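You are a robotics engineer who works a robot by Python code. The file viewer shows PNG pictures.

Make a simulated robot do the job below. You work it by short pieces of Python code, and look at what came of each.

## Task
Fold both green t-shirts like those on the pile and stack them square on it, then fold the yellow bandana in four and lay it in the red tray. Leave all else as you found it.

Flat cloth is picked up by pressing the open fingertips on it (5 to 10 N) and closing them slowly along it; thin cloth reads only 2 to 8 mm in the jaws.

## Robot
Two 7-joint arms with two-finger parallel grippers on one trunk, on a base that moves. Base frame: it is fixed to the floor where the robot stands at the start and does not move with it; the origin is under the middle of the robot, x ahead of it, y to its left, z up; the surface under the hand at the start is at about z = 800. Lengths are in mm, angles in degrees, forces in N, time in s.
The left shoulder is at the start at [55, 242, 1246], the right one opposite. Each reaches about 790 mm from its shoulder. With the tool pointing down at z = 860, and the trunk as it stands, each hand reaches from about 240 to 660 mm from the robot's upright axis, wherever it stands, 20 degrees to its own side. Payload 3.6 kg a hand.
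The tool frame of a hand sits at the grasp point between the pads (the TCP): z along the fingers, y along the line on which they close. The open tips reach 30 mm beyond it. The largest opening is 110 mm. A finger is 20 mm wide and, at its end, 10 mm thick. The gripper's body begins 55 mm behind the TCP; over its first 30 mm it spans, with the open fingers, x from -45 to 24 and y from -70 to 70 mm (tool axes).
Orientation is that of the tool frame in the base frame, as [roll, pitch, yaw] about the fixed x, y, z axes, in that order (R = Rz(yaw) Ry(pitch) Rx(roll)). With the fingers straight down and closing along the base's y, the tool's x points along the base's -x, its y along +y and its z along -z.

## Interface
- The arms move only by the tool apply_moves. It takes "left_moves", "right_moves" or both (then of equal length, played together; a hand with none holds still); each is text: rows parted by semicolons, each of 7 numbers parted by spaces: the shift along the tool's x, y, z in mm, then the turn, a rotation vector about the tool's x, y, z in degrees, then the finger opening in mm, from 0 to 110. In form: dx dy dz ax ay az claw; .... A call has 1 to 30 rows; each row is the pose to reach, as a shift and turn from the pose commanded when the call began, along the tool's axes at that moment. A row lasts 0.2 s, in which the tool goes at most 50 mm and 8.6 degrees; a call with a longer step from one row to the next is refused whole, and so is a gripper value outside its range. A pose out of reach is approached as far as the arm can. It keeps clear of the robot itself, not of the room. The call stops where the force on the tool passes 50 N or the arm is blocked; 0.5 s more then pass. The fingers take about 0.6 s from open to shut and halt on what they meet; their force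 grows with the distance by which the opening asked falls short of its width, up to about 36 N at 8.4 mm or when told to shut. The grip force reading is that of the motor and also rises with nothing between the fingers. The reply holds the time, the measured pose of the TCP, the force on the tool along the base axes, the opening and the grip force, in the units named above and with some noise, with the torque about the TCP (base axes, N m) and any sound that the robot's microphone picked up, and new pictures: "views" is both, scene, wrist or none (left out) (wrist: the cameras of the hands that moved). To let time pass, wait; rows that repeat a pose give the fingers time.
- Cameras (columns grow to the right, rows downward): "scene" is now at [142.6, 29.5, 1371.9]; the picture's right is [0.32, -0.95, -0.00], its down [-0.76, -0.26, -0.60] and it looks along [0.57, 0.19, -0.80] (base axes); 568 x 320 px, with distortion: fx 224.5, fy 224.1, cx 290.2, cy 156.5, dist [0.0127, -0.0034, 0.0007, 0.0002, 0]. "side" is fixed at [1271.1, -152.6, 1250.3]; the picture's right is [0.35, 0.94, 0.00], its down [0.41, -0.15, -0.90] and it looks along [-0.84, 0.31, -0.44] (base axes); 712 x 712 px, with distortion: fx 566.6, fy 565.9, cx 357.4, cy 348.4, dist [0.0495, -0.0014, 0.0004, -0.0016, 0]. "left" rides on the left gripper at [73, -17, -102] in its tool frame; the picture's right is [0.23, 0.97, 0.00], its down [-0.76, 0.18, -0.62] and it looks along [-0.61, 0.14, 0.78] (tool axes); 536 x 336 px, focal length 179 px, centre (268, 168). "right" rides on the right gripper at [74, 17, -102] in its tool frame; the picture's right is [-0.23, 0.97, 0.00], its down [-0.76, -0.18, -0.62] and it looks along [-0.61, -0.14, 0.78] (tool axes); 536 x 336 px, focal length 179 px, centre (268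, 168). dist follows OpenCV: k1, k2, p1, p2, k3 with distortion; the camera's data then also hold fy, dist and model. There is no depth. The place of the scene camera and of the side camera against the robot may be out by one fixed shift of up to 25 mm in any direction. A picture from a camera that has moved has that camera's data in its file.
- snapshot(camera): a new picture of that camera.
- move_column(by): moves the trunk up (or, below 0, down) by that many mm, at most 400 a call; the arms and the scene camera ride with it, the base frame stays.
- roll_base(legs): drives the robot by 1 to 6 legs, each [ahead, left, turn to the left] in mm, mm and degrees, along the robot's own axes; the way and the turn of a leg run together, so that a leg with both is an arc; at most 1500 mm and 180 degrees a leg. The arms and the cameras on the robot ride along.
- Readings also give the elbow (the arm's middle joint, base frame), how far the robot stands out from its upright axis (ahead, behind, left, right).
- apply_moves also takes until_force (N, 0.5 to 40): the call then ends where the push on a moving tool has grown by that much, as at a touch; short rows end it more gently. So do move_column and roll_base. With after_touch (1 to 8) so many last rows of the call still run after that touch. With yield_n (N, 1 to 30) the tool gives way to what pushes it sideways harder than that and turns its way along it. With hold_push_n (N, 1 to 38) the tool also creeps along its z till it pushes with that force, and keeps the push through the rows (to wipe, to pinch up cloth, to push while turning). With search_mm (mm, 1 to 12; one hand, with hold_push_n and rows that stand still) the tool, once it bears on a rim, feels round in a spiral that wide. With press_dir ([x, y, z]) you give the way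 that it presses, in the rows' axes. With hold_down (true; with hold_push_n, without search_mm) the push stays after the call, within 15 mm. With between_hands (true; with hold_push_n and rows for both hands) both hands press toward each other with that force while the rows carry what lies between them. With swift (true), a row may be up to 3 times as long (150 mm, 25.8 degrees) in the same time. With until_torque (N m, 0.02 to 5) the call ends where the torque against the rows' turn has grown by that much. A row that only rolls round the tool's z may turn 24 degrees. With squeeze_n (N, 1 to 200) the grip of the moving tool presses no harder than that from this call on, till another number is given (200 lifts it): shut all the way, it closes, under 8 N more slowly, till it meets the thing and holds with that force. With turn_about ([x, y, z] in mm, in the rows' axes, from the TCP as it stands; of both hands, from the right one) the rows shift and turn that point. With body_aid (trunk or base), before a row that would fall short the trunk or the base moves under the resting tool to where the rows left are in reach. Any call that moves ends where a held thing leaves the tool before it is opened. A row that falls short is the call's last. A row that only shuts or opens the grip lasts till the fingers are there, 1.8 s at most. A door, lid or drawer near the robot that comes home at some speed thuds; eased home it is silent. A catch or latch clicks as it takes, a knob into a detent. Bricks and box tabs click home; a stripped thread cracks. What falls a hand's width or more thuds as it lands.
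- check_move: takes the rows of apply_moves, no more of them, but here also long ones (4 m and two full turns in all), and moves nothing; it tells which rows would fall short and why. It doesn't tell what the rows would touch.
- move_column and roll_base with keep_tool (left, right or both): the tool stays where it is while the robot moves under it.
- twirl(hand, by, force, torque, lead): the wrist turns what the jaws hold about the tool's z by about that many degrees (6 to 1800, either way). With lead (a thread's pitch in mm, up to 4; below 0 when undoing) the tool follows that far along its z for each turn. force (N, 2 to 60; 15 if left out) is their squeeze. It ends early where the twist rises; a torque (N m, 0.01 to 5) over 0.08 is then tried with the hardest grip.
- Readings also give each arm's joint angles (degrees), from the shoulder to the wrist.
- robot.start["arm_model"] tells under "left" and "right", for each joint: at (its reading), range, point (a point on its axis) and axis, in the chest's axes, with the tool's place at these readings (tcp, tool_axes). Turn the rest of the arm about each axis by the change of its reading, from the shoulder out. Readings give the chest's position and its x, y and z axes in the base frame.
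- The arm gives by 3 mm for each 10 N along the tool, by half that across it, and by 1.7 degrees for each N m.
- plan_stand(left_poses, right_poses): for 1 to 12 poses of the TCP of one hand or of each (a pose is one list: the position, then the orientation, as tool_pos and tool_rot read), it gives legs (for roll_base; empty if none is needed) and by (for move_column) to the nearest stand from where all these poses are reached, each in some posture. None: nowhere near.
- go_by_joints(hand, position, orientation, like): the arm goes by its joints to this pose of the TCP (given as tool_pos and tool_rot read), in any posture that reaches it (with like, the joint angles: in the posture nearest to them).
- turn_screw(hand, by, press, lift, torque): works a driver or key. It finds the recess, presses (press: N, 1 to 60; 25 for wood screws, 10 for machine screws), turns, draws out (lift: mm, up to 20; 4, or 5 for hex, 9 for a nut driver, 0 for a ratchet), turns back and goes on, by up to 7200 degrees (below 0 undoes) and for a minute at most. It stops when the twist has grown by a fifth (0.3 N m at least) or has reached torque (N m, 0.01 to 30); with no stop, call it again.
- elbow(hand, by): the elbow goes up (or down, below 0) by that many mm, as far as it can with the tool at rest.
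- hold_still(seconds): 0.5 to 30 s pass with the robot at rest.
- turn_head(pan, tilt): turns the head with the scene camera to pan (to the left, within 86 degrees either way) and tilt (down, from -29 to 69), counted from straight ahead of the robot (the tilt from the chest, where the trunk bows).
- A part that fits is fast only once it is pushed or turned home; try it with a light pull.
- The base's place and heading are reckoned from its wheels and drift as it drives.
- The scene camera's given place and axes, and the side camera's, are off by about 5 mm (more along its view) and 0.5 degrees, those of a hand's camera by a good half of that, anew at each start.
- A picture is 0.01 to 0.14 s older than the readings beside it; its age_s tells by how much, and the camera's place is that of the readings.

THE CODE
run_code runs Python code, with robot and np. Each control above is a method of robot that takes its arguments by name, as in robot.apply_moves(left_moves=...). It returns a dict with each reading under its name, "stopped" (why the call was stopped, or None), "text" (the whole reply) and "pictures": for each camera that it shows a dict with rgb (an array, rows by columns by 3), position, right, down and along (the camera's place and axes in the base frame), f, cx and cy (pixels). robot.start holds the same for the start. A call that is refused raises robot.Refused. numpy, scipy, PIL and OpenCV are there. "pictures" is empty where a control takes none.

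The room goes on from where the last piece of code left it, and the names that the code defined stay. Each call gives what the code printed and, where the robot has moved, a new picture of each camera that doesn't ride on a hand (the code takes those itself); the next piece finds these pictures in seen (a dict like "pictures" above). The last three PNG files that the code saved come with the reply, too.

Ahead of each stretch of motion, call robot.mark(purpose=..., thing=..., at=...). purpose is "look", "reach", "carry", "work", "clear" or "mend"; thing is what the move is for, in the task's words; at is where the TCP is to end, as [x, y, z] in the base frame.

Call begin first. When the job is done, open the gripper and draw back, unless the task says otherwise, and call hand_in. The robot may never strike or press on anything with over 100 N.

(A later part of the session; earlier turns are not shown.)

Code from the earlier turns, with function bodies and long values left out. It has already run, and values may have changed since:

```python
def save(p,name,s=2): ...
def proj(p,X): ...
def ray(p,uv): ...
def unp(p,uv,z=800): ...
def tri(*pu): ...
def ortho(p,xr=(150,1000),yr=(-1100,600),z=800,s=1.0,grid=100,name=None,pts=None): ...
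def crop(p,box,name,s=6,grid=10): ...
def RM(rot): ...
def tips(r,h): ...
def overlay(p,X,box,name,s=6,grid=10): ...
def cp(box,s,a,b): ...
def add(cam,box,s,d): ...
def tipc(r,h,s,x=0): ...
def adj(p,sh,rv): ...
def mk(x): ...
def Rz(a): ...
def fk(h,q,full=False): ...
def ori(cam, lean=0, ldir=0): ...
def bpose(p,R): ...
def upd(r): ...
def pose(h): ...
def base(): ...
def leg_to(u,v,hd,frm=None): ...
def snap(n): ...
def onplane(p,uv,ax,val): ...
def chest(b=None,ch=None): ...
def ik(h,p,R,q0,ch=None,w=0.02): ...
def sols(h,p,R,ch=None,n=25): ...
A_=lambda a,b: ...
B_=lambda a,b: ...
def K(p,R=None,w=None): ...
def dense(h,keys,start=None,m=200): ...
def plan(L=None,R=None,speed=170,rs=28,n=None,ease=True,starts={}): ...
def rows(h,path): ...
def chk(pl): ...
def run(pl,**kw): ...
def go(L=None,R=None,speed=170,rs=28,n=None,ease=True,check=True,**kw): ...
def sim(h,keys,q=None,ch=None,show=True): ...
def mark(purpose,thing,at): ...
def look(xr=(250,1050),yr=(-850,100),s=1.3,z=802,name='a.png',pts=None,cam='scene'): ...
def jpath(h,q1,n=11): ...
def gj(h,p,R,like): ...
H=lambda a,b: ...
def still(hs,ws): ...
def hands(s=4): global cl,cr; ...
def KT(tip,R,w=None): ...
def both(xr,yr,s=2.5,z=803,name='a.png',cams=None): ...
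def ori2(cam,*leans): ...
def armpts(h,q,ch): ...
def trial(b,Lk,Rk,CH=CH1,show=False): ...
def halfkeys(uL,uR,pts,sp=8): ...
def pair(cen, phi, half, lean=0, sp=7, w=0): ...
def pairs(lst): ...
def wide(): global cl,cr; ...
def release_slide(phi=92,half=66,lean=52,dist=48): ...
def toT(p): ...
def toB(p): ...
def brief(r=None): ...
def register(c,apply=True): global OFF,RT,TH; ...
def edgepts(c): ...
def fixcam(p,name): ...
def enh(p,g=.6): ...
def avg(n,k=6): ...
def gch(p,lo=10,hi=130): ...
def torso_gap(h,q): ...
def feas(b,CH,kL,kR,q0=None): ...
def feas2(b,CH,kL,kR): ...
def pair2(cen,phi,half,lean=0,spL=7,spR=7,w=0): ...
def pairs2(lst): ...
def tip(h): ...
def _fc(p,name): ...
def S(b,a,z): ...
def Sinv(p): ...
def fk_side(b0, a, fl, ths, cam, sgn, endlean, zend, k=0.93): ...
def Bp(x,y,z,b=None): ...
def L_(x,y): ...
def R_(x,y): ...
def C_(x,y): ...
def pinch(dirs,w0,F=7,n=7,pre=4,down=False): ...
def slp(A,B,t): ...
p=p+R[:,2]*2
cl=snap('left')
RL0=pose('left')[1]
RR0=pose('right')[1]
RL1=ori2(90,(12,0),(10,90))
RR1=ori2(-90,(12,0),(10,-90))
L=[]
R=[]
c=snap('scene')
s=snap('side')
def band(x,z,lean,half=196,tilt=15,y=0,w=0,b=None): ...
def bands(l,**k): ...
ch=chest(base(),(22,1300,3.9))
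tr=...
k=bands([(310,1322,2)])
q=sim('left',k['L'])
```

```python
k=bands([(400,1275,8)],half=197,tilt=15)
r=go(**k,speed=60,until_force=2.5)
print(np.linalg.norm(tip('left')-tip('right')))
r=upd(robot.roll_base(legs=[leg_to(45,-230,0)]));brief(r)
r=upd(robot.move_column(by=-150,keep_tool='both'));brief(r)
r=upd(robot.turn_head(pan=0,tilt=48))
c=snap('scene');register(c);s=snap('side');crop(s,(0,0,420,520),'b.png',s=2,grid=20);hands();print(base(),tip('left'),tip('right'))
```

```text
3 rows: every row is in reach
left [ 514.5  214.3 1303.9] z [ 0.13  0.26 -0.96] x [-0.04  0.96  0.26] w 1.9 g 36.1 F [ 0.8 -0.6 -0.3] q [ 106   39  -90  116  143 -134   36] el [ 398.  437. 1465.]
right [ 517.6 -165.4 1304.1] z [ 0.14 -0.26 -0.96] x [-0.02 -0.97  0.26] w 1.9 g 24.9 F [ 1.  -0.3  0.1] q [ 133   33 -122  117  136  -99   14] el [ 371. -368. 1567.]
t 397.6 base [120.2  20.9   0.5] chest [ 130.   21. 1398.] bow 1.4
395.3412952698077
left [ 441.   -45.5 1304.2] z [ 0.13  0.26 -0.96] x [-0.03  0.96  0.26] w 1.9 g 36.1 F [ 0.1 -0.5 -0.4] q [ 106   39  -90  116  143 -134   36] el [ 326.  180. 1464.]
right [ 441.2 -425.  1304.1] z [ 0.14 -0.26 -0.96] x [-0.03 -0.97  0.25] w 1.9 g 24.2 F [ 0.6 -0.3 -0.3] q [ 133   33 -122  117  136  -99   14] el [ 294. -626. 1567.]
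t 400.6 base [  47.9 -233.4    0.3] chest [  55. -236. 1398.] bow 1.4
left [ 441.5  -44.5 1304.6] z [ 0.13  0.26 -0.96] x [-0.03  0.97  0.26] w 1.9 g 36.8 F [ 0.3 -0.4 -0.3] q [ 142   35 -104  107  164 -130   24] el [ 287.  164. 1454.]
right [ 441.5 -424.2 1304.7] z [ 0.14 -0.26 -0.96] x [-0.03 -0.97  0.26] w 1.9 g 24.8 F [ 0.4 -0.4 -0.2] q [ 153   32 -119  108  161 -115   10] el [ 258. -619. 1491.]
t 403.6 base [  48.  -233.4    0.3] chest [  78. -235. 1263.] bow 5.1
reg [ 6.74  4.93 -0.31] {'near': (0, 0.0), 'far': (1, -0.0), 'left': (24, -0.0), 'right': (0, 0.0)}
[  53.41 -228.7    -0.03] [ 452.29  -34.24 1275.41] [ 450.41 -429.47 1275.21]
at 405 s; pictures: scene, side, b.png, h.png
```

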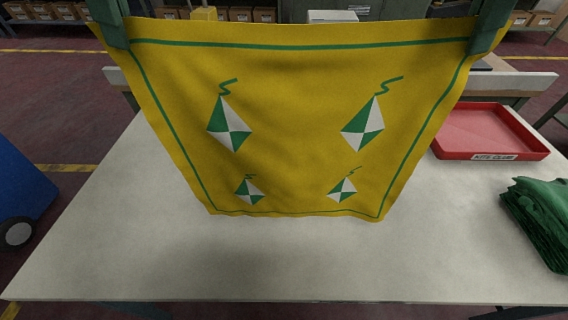

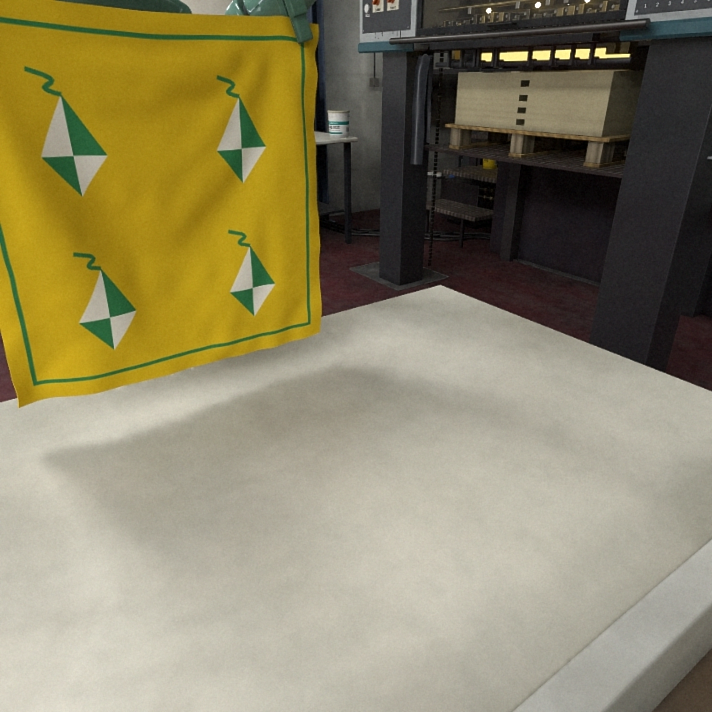

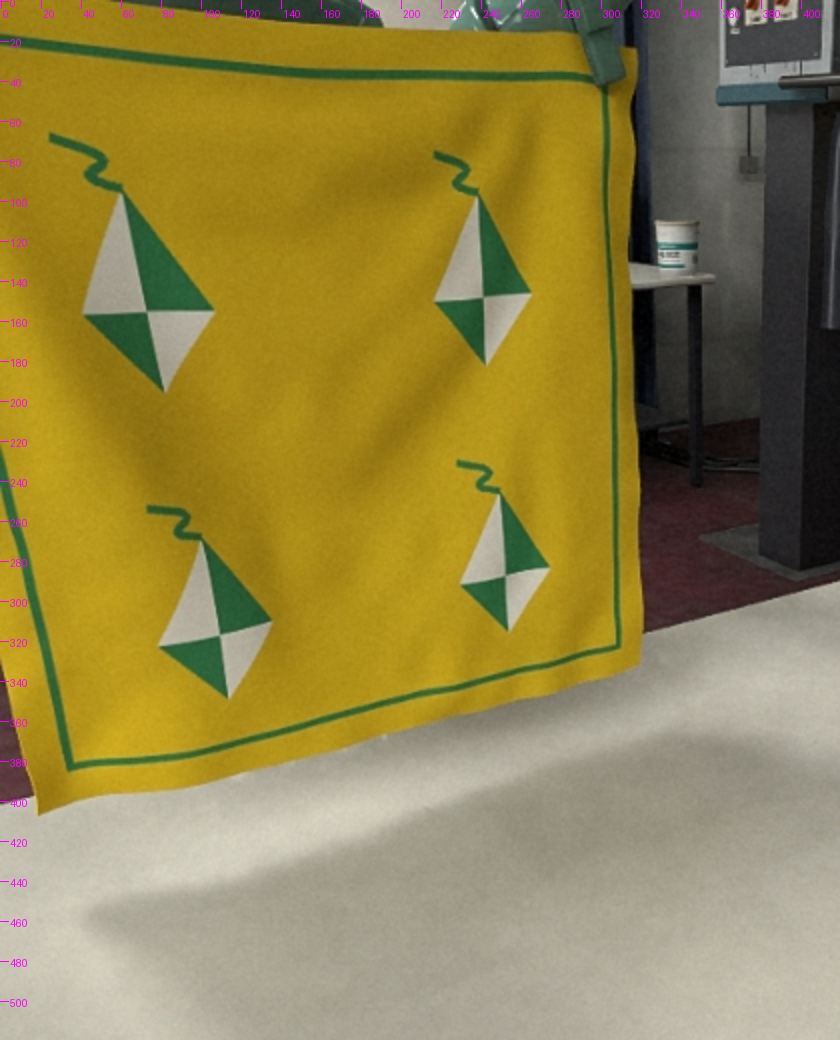

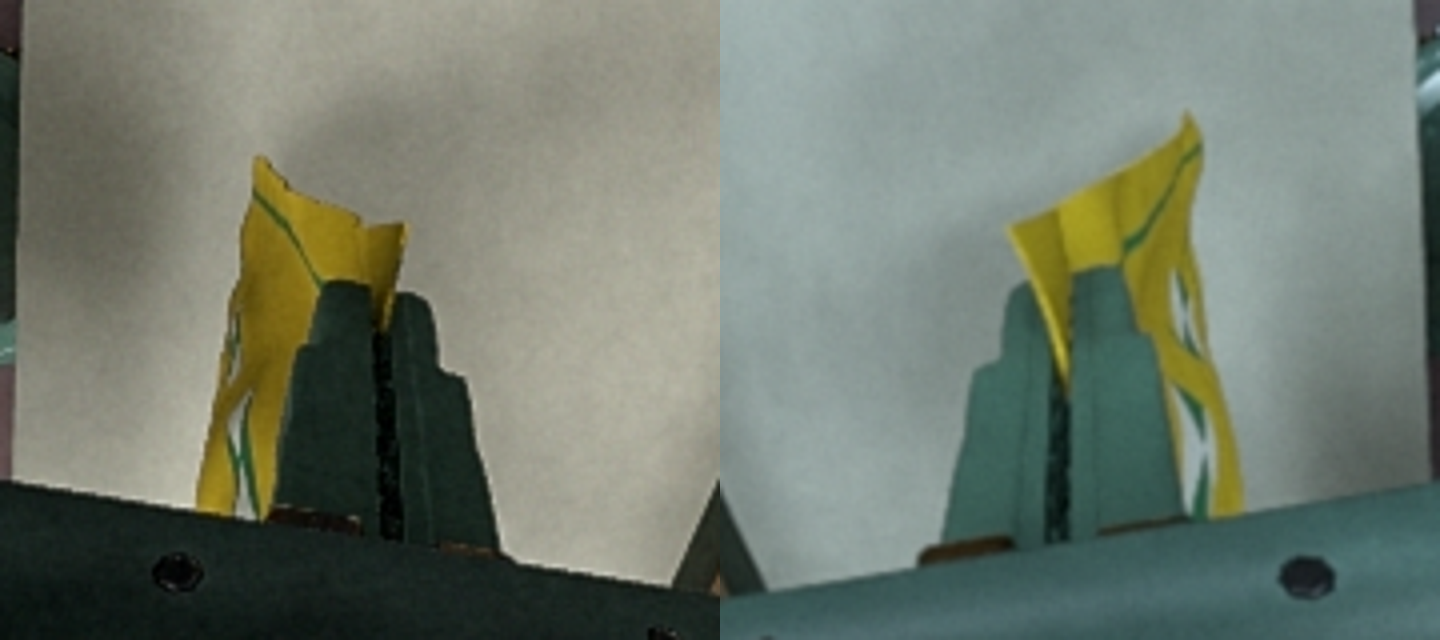

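```python
for first in ((335,1226,6),(350,1226,8),(370,1226,10)):
    x0=first[0]
    tr=bands([first,(x0+25,1180,10),(460,1090,19),(600,990,29),(735,905,39)],half=197,tilt=13)
    pl=plan(**tr,speed=170)
    if chk(pl): break
else: raise RuntimeError
run(pl)
c=snap('scene');register(c);c=look(xr=(300,900),yr=(-550,80),s=1.7,name='a.png');print(base(),tip('left'),tip('right'))
```

```text
20 rows: every row is in reach
left [769.1 -38.7 927. ] z [ 0.61  0.23 -0.76] x [-0.14  0.97  0.18] w 1.9 g 36.2 F [ 0.1 -0.4 -0.2] q [  80    8 -103   36   66  -56  -19] el [ 403.   25. 1173.]
right [ 769.6 -418.9  927.5] z [ 0.61 -0.23 -0.76] x [-0.14 -0.97  0.18] w 1.9 g 24.4 F [-0.2 -0.7  1.1] q [  83    6 -114   35   75  -53  -17] el [ 406. -478. 1184.]
t 409.5 base [  53.4 -228.7   -0. ] chest [  84. -231. 1263.] bow 5.1
reg [-9.74 -3.06  0.47] {'near': (0, 0.0), 'far': (15, -0.1), 'left': (9, 0.1), 'right': (0, 0.0)}
[  45.55 -231.31    0.44] [777.91 -28.49 904.22] [ 781.65 -422.31  904.75]
at 410 s; pictures: scene, side, a.png
```

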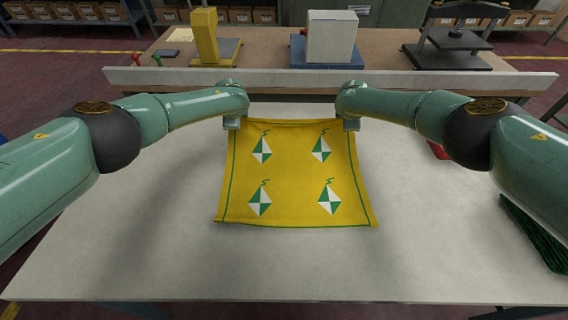

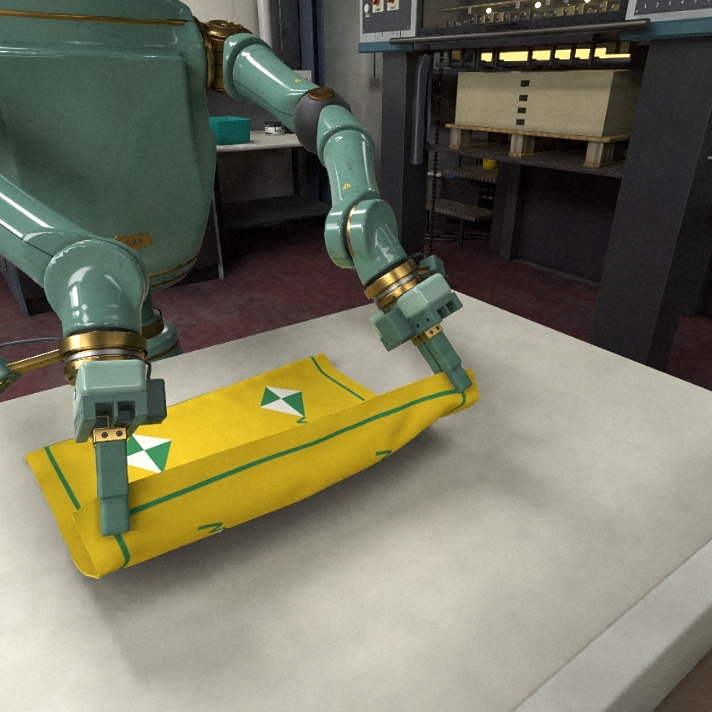

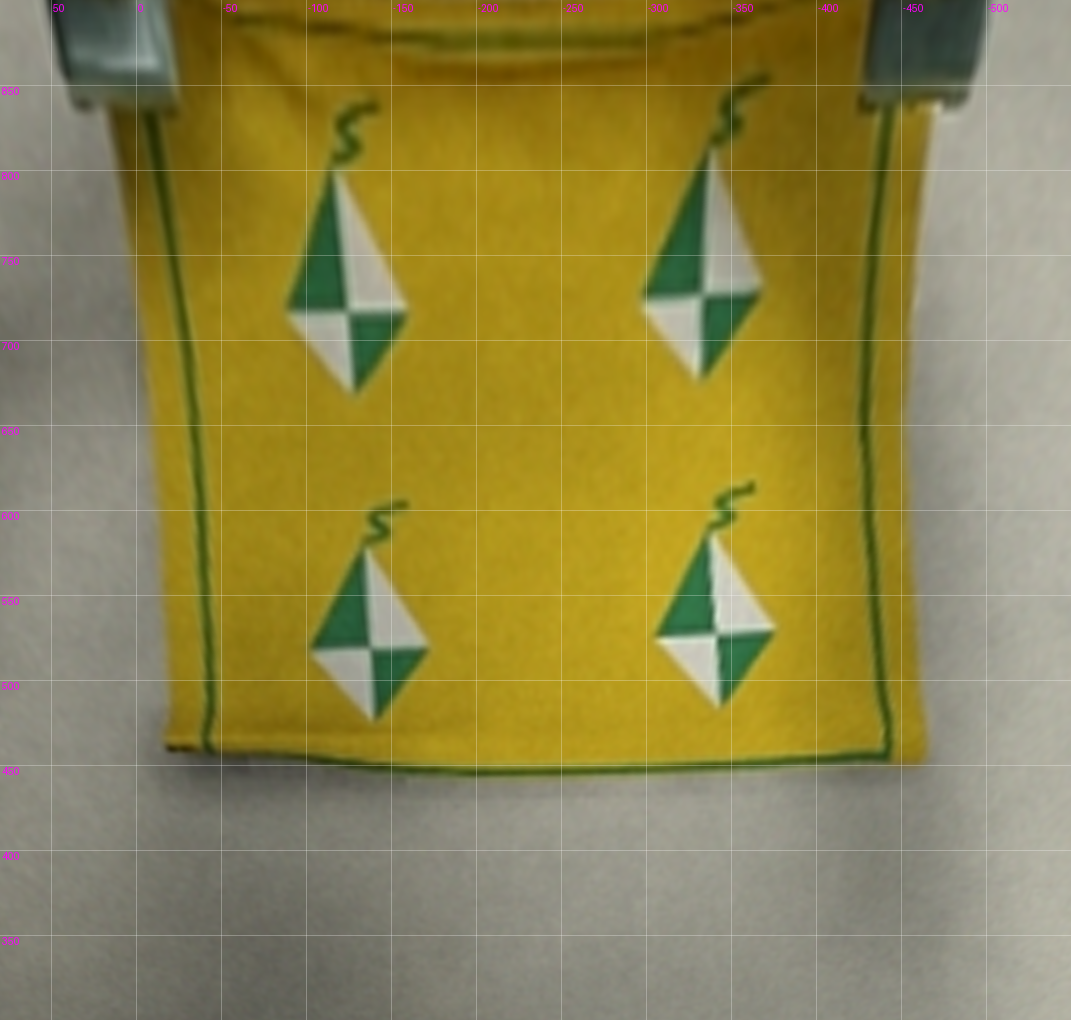

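```python
s=avg('side',4);c=avg('scene',4);wide()
crop(s,(10,330,400,520),'a.png',s=3.5,grid=20);crop(c,(200,185,390,245),'b.png',s=7)
print('kites',tri((s,(283,397.5)),(c,(259.3,203.5))),tri((s,(144,449)),(c,(330,201.5))))
print('left corner',tri((s,(324.5,353.5)),(c,(214,221))),'right corner',tri((s,(25,456)),(c,(377.5,226.5))))
```

```text
kites (array([ 517. , -135.6,  800.6]), array([1.5, 1.5])) (array([ 526.8, -342.7,  800.7]), array([0.6, 0.6]))
left corner (array([454.1, -22. , 816.1]), array([2.5, 2.5])) right corner (array([ 452.7, -464.9,  799.3]), array([0.8, 0.8]))
at 410 s; pictures: h.png, a.png, b.png
```

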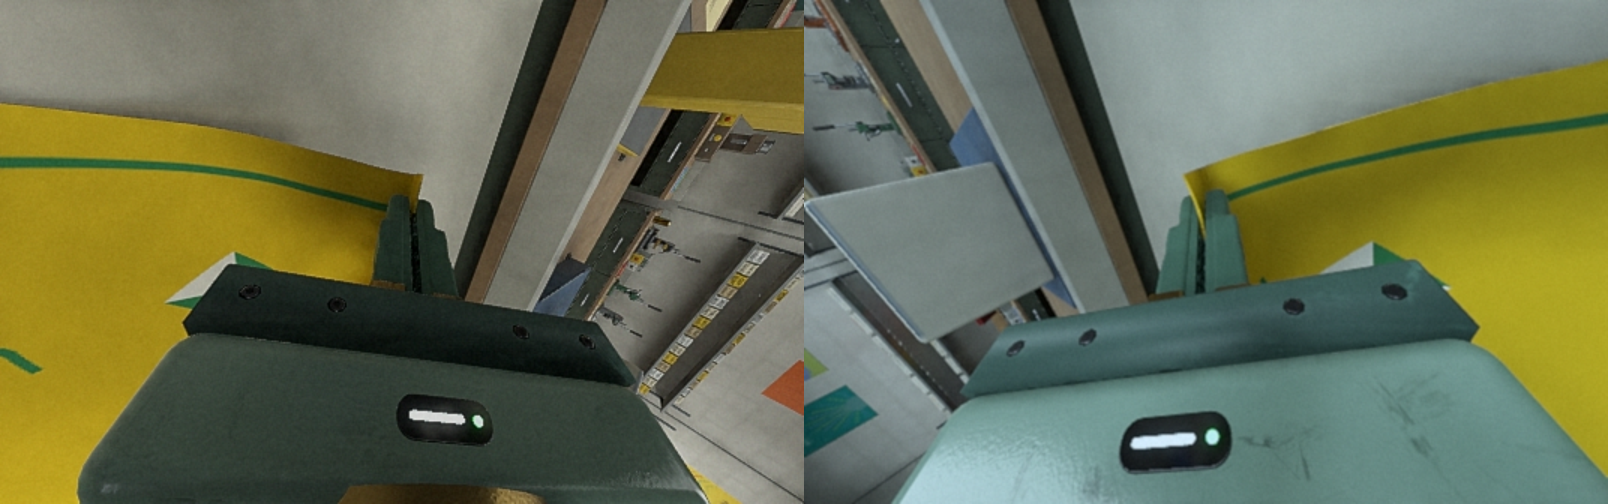

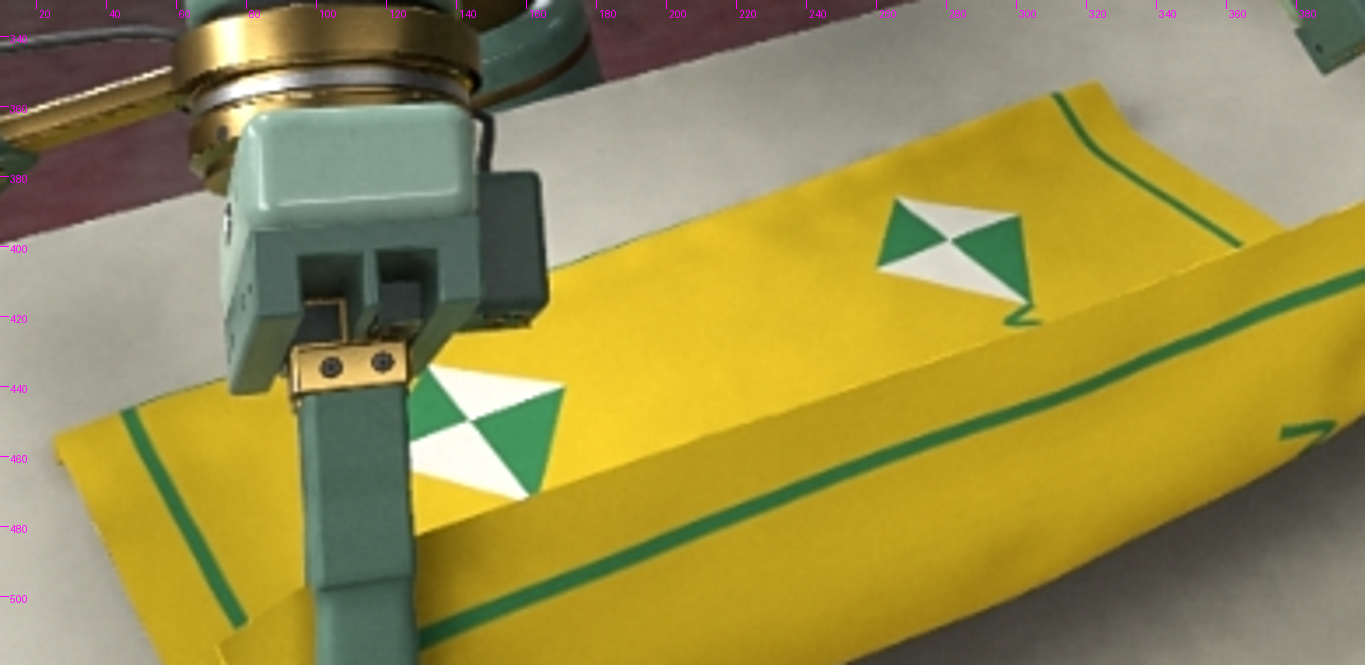

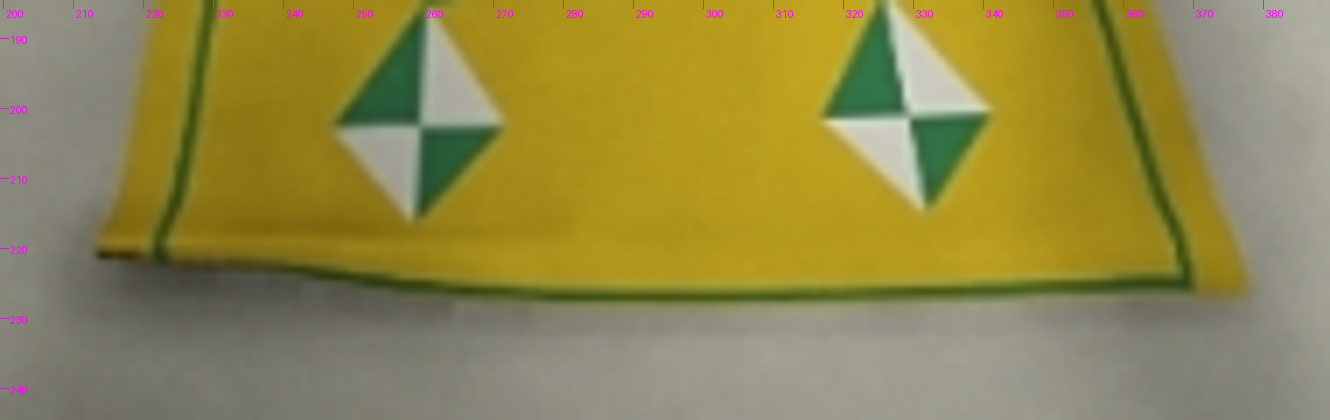

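```python
mark('mend','yellow bandana: lift it to free the turned-under border',[370,-230,1270])
tr=bands([(610,1015,29),(480,1135,19),(385,1215,11),(335,1245,7)],half=197,tilt=13)
go(**tr,speed=190)
upd(robot.hold_still(seconds=1.5))
s=snap('side');c=snap('scene');hands()
crop(s,(0,250,330,450),'a.png',s=4,grid=20);crop(c,(170,160,420,280),'b.png',s=5)
```

```text
16 rows: every row is in reach
left [ 374.8  -38.7 1272.4] z [ 0.12  0.23 -0.97] x [-0.04  0.97  0.23] w 1.9 g 36.0 F [ 0.8 -0.8 -0.3] q [ 146   40 -106  124  163 -120   27] el [ 257.  191. 1457.]
right [ 377.4 -420.3 1273. ] z [ 0.13 -0.22 -0.97] x [-0.02 -0.97  0.22] w 1.9 g 24.3 F [ 0.8  0.1 -0.7] q [ 154   38 -114  124  161 -112   20] el [ 245. -645. 1479.]
t 413.5 base [  45.5 -231.3    0.4] chest [  76. -233. 1264.] bow 5.1
at 417 s; pictures: scene, side, h.png, a.png, b.png
```

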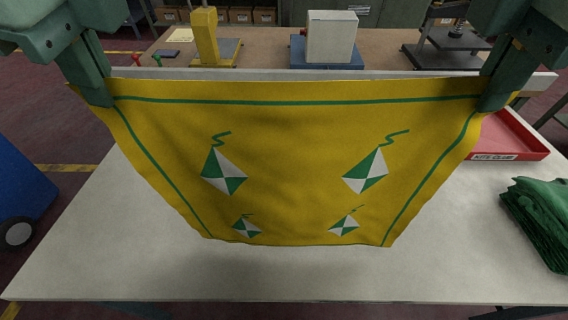

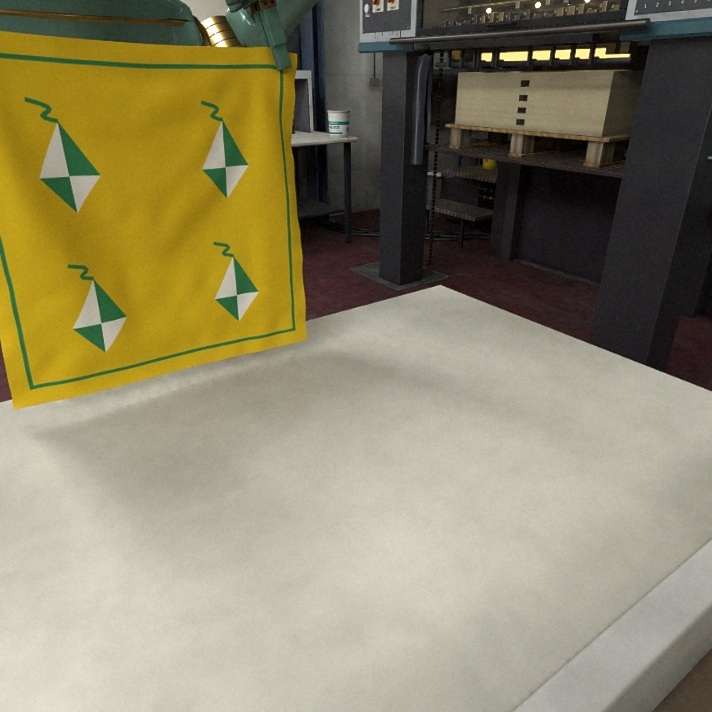

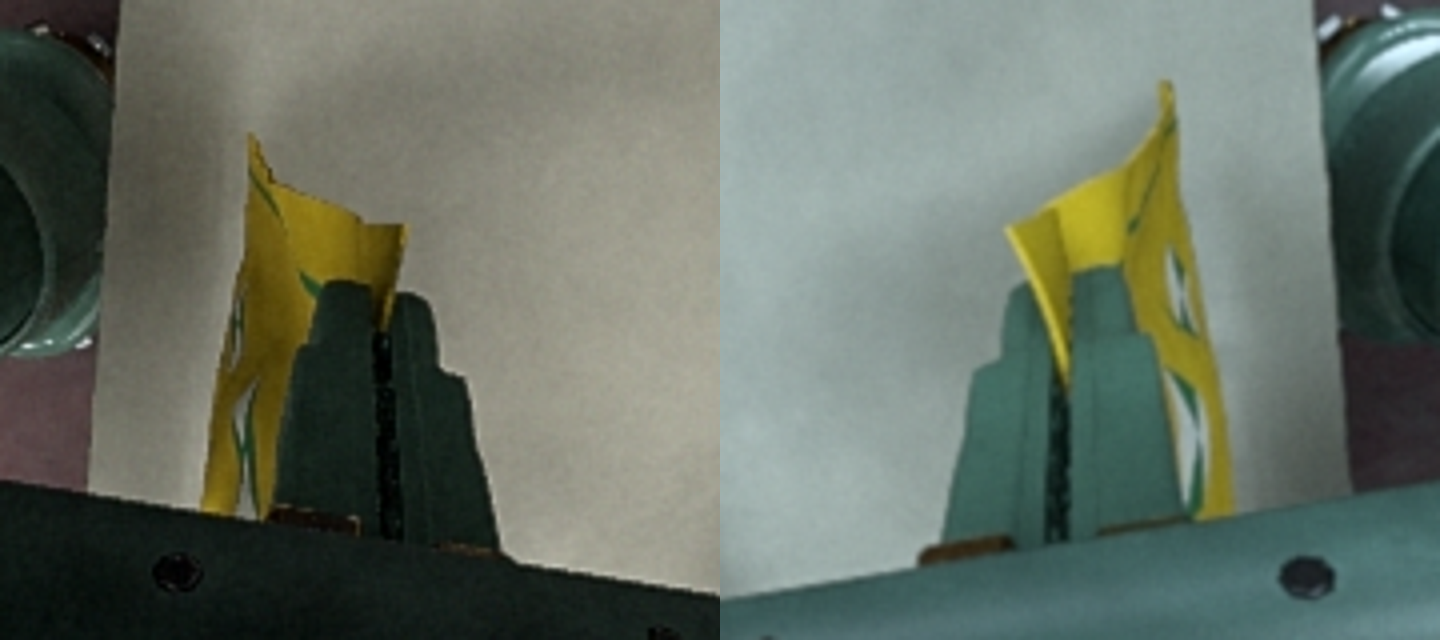

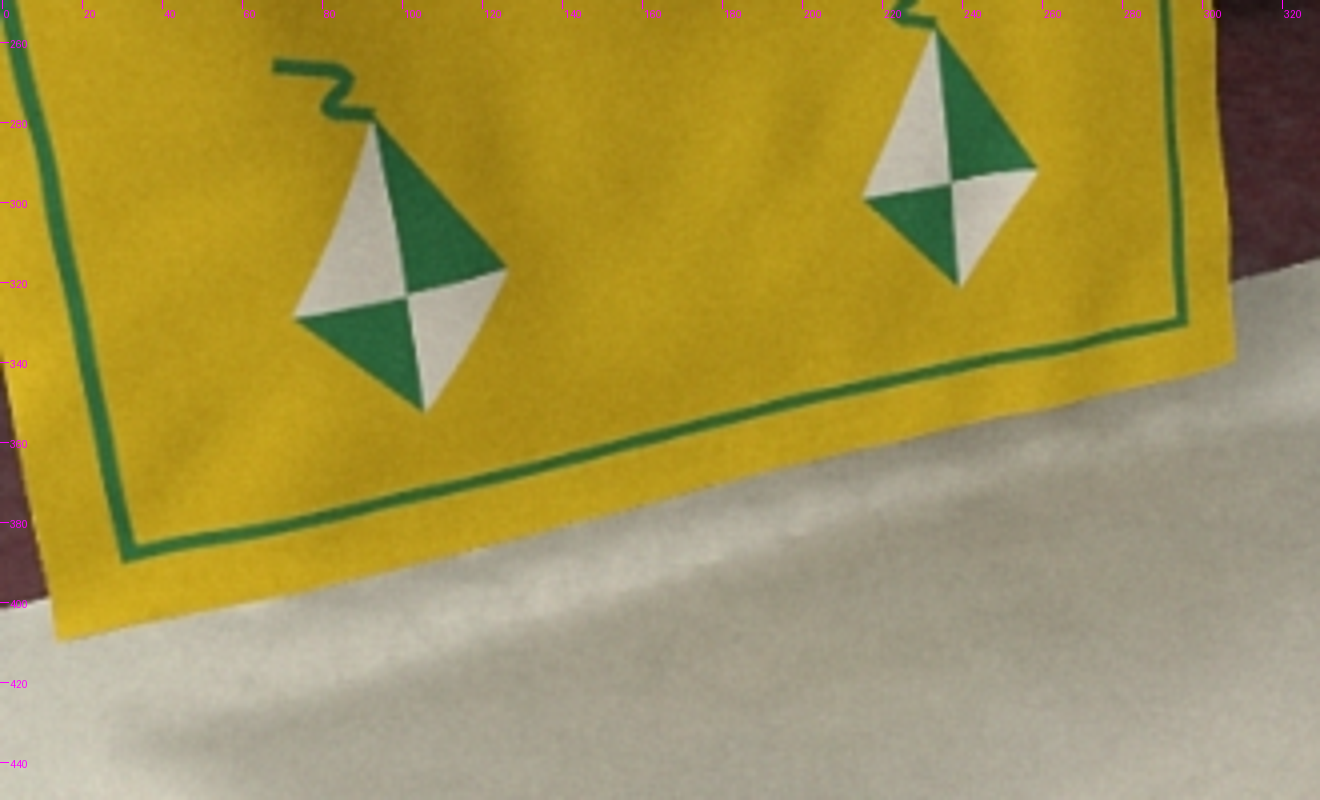

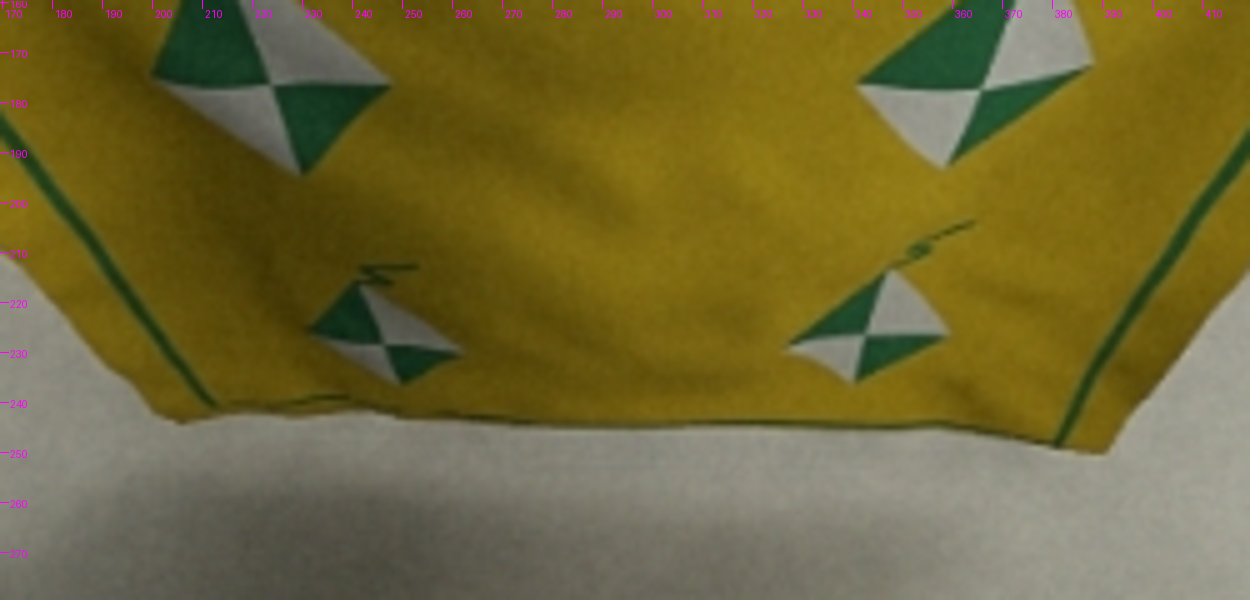

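```python
r=upd(robot.roll_base(legs=[[-140,0,0]]));brief(r)
mark('work','yellow bandana: draw it flat onto the table',[790,-230,930])
tr=bands([(335,1190,7),(365,1160,10),(500,1090,21),(630,1000,31),(735,905,39)],half=197,tilt=13)
go(**tr,speed=170)
r=upd(robot.roll_base(legs=[[150,0,0]]));brief(r)
c=snap('scene');register(c);c=look(xr=(300,900),yr=(-550,80),s=1.7,name='a.png');print(base(),tip('left'),tip('right'))
```

```text
left [ 234.6  -41.5 1271.9] z [ 0.12  0.23 -0.97] x [-0.03  0.97  0.23] w 1.9 g 36.1 F [ 0.5 -0.9 -0.3] q [ 146   40 -106  124  163 -120   27] el [ 117.  189. 1457.]
right [ 236.  -422.7 1272.7] z [ 0.12 -0.22 -0.97] x [-0.02 -0.97  0.22] w 1.9 g 24.1 F [ 0.9 -0.1 -0.3] q [ 153   38 -114  123  161 -112   19] el [ 101. -647. 1479.]
t 420.2 base [ -98.9 -233.6    0.3] chest [ -65. -234. 1263.] bow 5.1
18 rows: every row is in reach
left [615.9 -39.6 927.6] z [ 0.61  0.23 -0.76] x [-0.15  0.97  0.18] w 1.9 g 36.1 F [ 0.  -0.3 -0.5] q [  80    9 -103   38   66  -57  -17] el [ 253.   28. 1175.]
right [ 617.7 -419.7  927.6] z [ 0.61 -0.22 -0.76] x [-0.14 -0.98  0.17] w 1.9 g 24.0 F [ 0.1 -0.7  0.5] q [  83    7 -112   37   72  -54  -16] el [ 256. -487. 1184.]
t 424.8 base [ -99.  -233.5    0.3] chest [ -66. -234. 1264.] bow 5.1
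left [766.4 -36.2 927.8] z [ 0.61  0.23 -0.76] x [-0.15  0.97  0.18] w 1.9 g 35.2 F [ 0.4 -0.5 -0.6] q [  80    9 -103   38   66  -57  -17] el [ 403.   30. 1175.]
right [ 769.8 -416.7  927.8] z [ 0.61 -0.22 -0.76] x [-0.13 -0.98  0.17] w 1.9 g 24.2 F [-0.  -0.6  0.8] q [  83    7 -112   37   72  -54  -16] el [ 409. -484. 1184.]
t 427.7 base [  50.3 -229.6    0.5] chest [  85. -233. 1263.] bow 5.1
reg [-0.42 -2.01  0.31] {'near': (0, 0.0), 'far': (15, -0.2), 'left': (11, 0.2), 'right': (0, 0.0)}
[  51.09 -231.34    0.85] [784.4  -27.13 905.01] [ 790.03 -421.05  905.04]
at 428 s; pictures: scene, side, a.png
```

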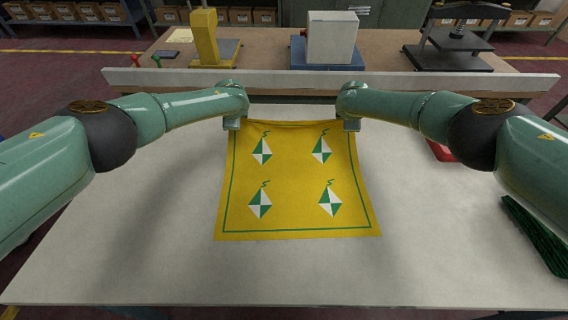

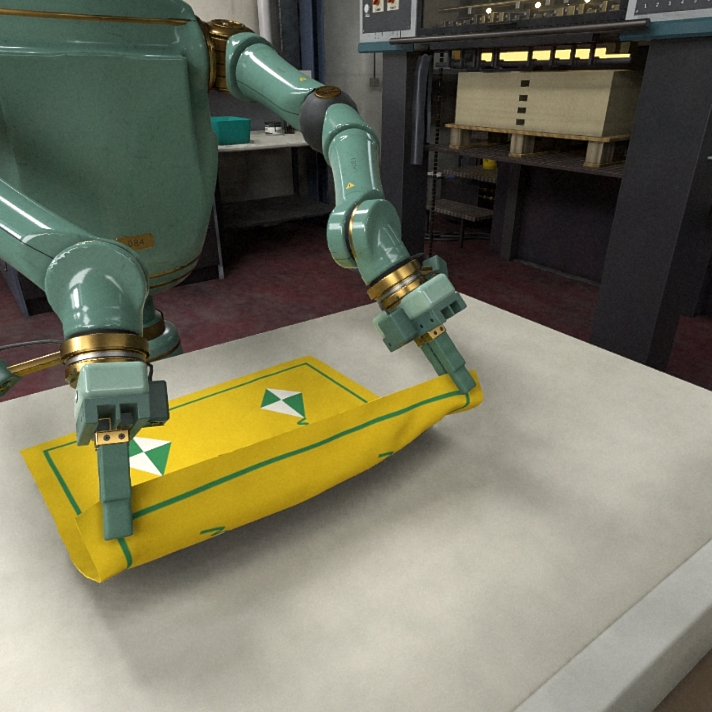

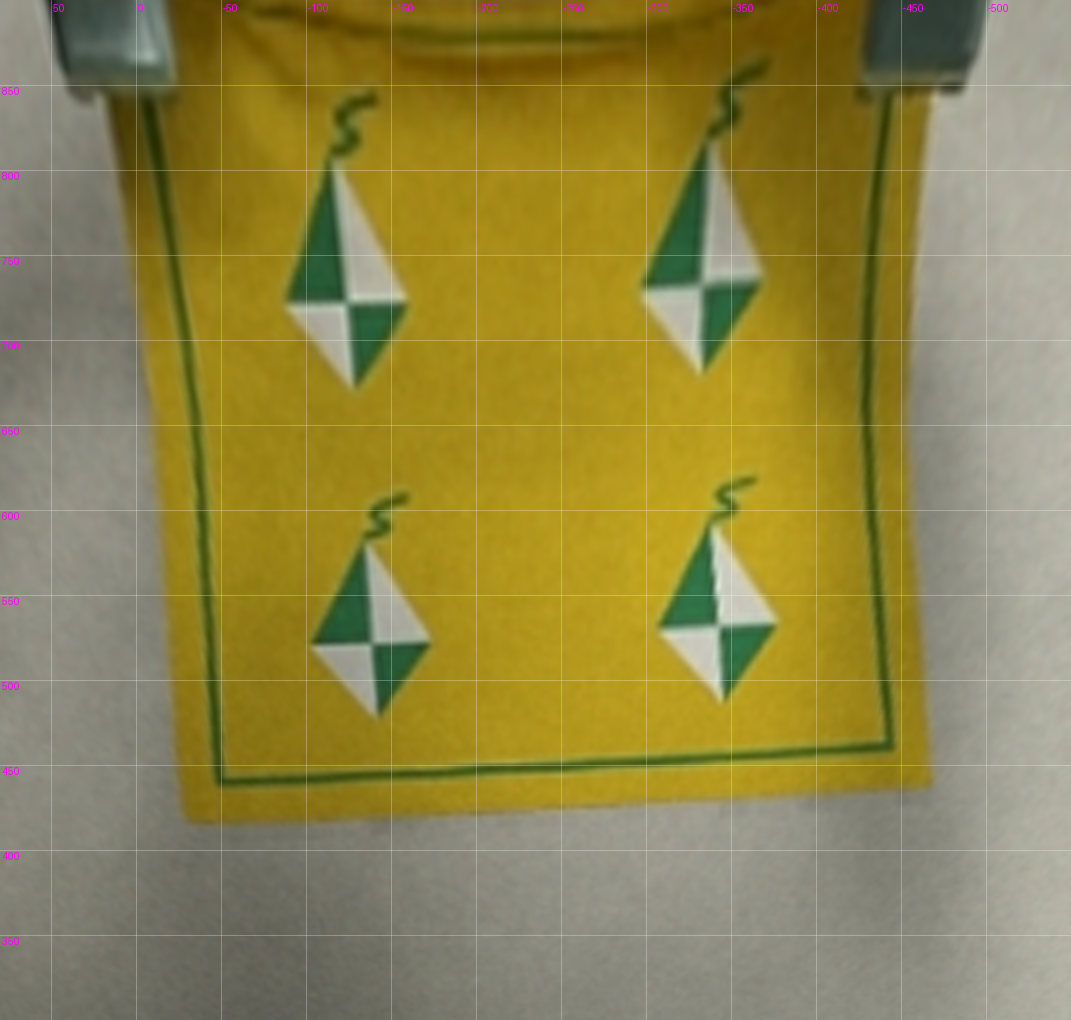

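```python
mark('work','yellow bandana: fold in half',[445,-245,845])
AB=3.05
eb=np.array([np.cos(np.radians(AB)),np.sin(np.radians(AB)),0])
def band2(d,z,lean,tilt=12,w=0,pl=np.array([443.,-49,0]),pr=np.array([476.,-442,0])):
    return (KT(pl+eb*d+[0,0,z],ori2(AB+90,(tilt,AB+90),(lean,AB)),w),KT(pr+eb*d+[0,0,z],ori2(AB-90,(tilt,AB-90),(lean,AB)),w))
def bands2(l):
    o=[band2(*a) for a in l];return dict(L=[a for a,b in o],R=[b for a,b in o])
tr=bands2([(272,950,34),(190,975,28),(105,952,26),(42,895,29),(12,845,32,11)])
chk(plan(**bands2([(190,975,28),(42,895,29),(0,815,34,10),(-35,835,28,8,24)])))
go(**tr,speed=150)
c=look(xr=(350,750),yr=(-550,50),s=1.8,name='a.png');cl=snap('left');cr=snap('right')
both([(370,700),(370,700)],[(-180,60),(-540,-300)],s=2.5,z=802,name='b.png')
```

```text
16 rows: every row is in reach
15 rows: every row is in reach
left [438.6 -55.6 870.4] z [ 0.51  0.22 -0.83] x [-0.15  0.97  0.17] w 1.9 g 35.7 F [ 0.1 -0.6 -0.2] q [  76   33 -120  120   58 -104   54] el [ 356.  160. 1161.]
right [ 470.4 -436.5  870.4] z [ 0.53 -0.16 -0.83] x [-0.05 -0.99  0.16] w 1.9 g 24.6 F [ 0.4 -0.6  0.4] q [  82   38 -125  118   51  -89   42] el [ 358. -647. 1188.]
t 431.4 base [  50.8 -231.3    0.8] chest [  85. -234. 1264.] bow 5.0
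at 432 s; pictures: scene, side, a.png, b.png
```

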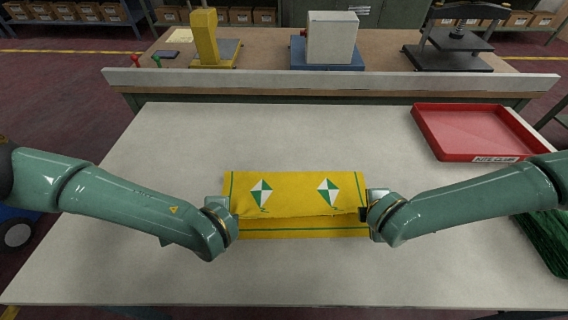

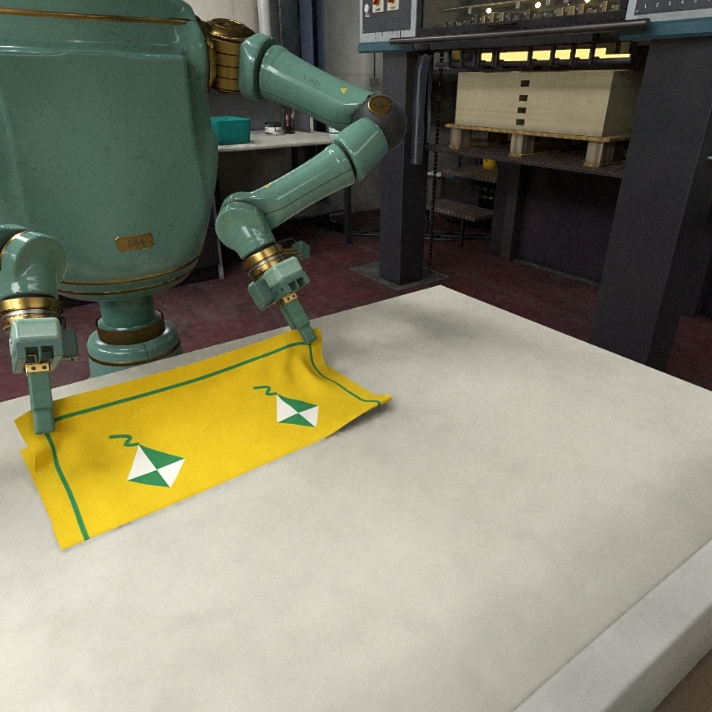

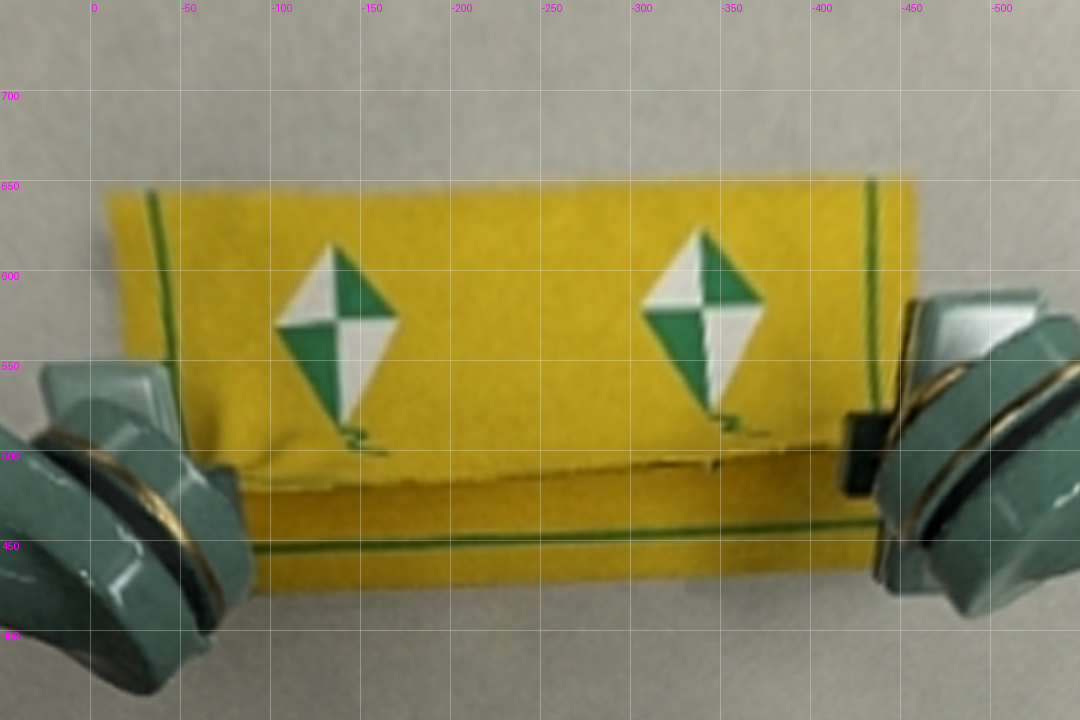

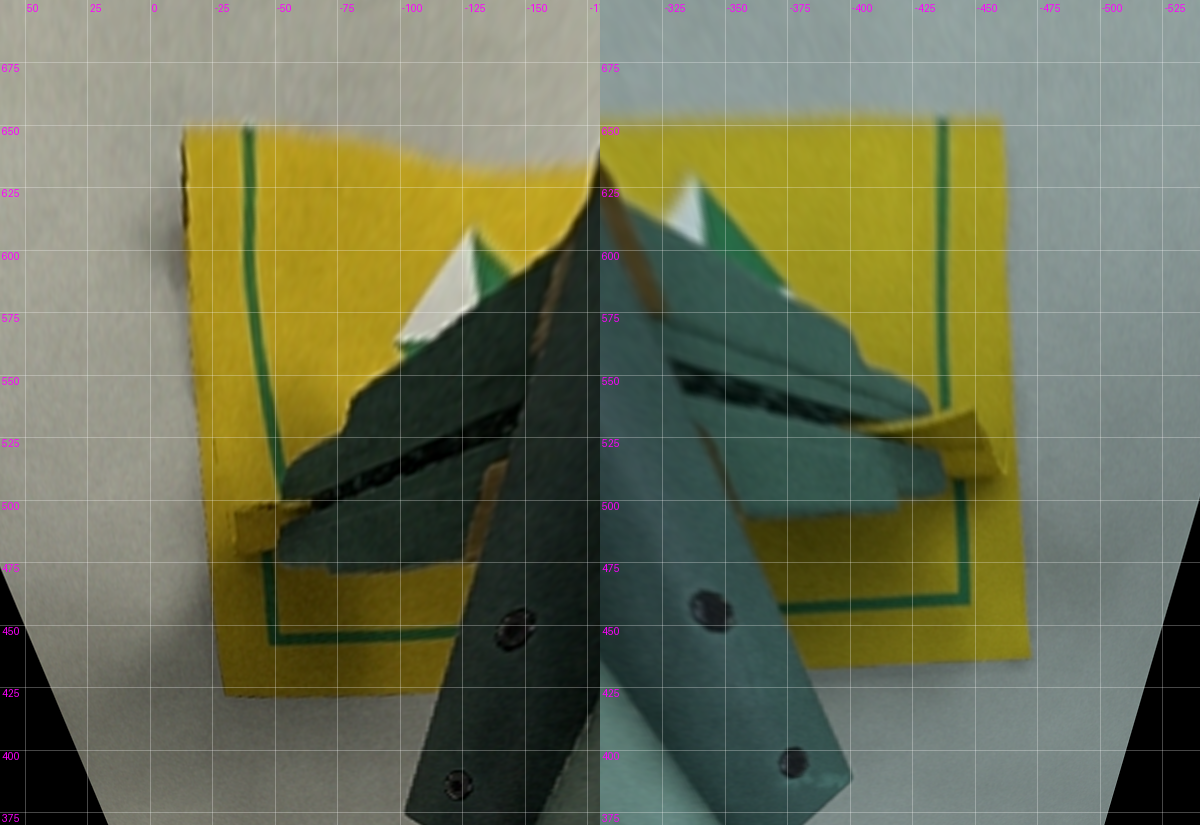

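```python
def band2(d,z,lean,tilt=12,w=0,pl=np.array([447.,-49,0]),pr=np.array([473.,-443,0])):
    return (KT(pl+eb*d+[0,0,z],ori2(AB+90,(tilt,AB+90),(lean,AB)),w),KT(pr+eb*d+[0,0,z],ori2(AB-90,(tilt,AB-90),(lean,AB)),w))
go(**bands2([(2,826,35,11),(1,814,37,11)]),speed=80)
mark('clear','yellow bandana: let go of the corners',[420,-245,900])
go(**bands2([(1,817,37,11,14),(-1,820,36,11,22),(-18,823,33,10,24),(-40,828,28,8,26),(-45,860,18,5,36),(-30,900,8,0,44)]),speed=110)
c=look(xr=(350,750),yr=(-550,50),s=1.8,name='a.png');cl=snap('left');cr=snap('right')
both([(370,700),(370,700)],[(-180,60),(-540,-300)],s=2.5,z=802,name='b.png')
s=avg('side',3);crop(s,(0,320,420,570),'c.png',s=3,grid=20)
```

```text
3 rows: every row is in reach
left [431.3 -55.2 837.5] z [ 0.58  0.22 -0.79] x [-0.17  0.97  0.15] w 1.9 g 35.9 F [ 0.3 -0.7  0. ] q [  71   31 -122  116   48 -105   60] el [ 348.  151. 1133.]
right [ 457.2 -437.3  837.8] z [ 0.6  -0.16 -0.78] x [-0.07 -0.99  0.15] w 2.2 g 24.5 F [-0.  -0.1  1. ] q [  72   38 -123  116   40  -93   48] el [ 343. -648. 1148.]
t 432.6 base [  50.8 -231.3    0.8] chest [  85. -234. 1264.] bow 5.1
7 rows: every row is in reach
left [412.6 -50.4 930.1] z [ 0.14  0.   -0.99] x [-0.05  1.   -0.  ] w 45.1 g 0.1 F [ 0.3 -0.1 -0.3] q [  89   45 -113  126   84  -84   25] el [ 335.  214. 1224.]
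right [ 439.  -444.3  929. ] z [ 0.14 -0.   -0.99] x [ 0.05 -1.    0.01] w 45.1 g 0.2 F [ 0.1 -0.3 -0.6] q [  94   49 -119  123   85  -76   10] el [ 332. -693. 1243.]
t 434.6 base [  50.8 -231.3    0.8] chest [  85. -234. 1263.] bow 5.1
at 435 s; pictures: scene, side, a.png, b.png, c.png
```

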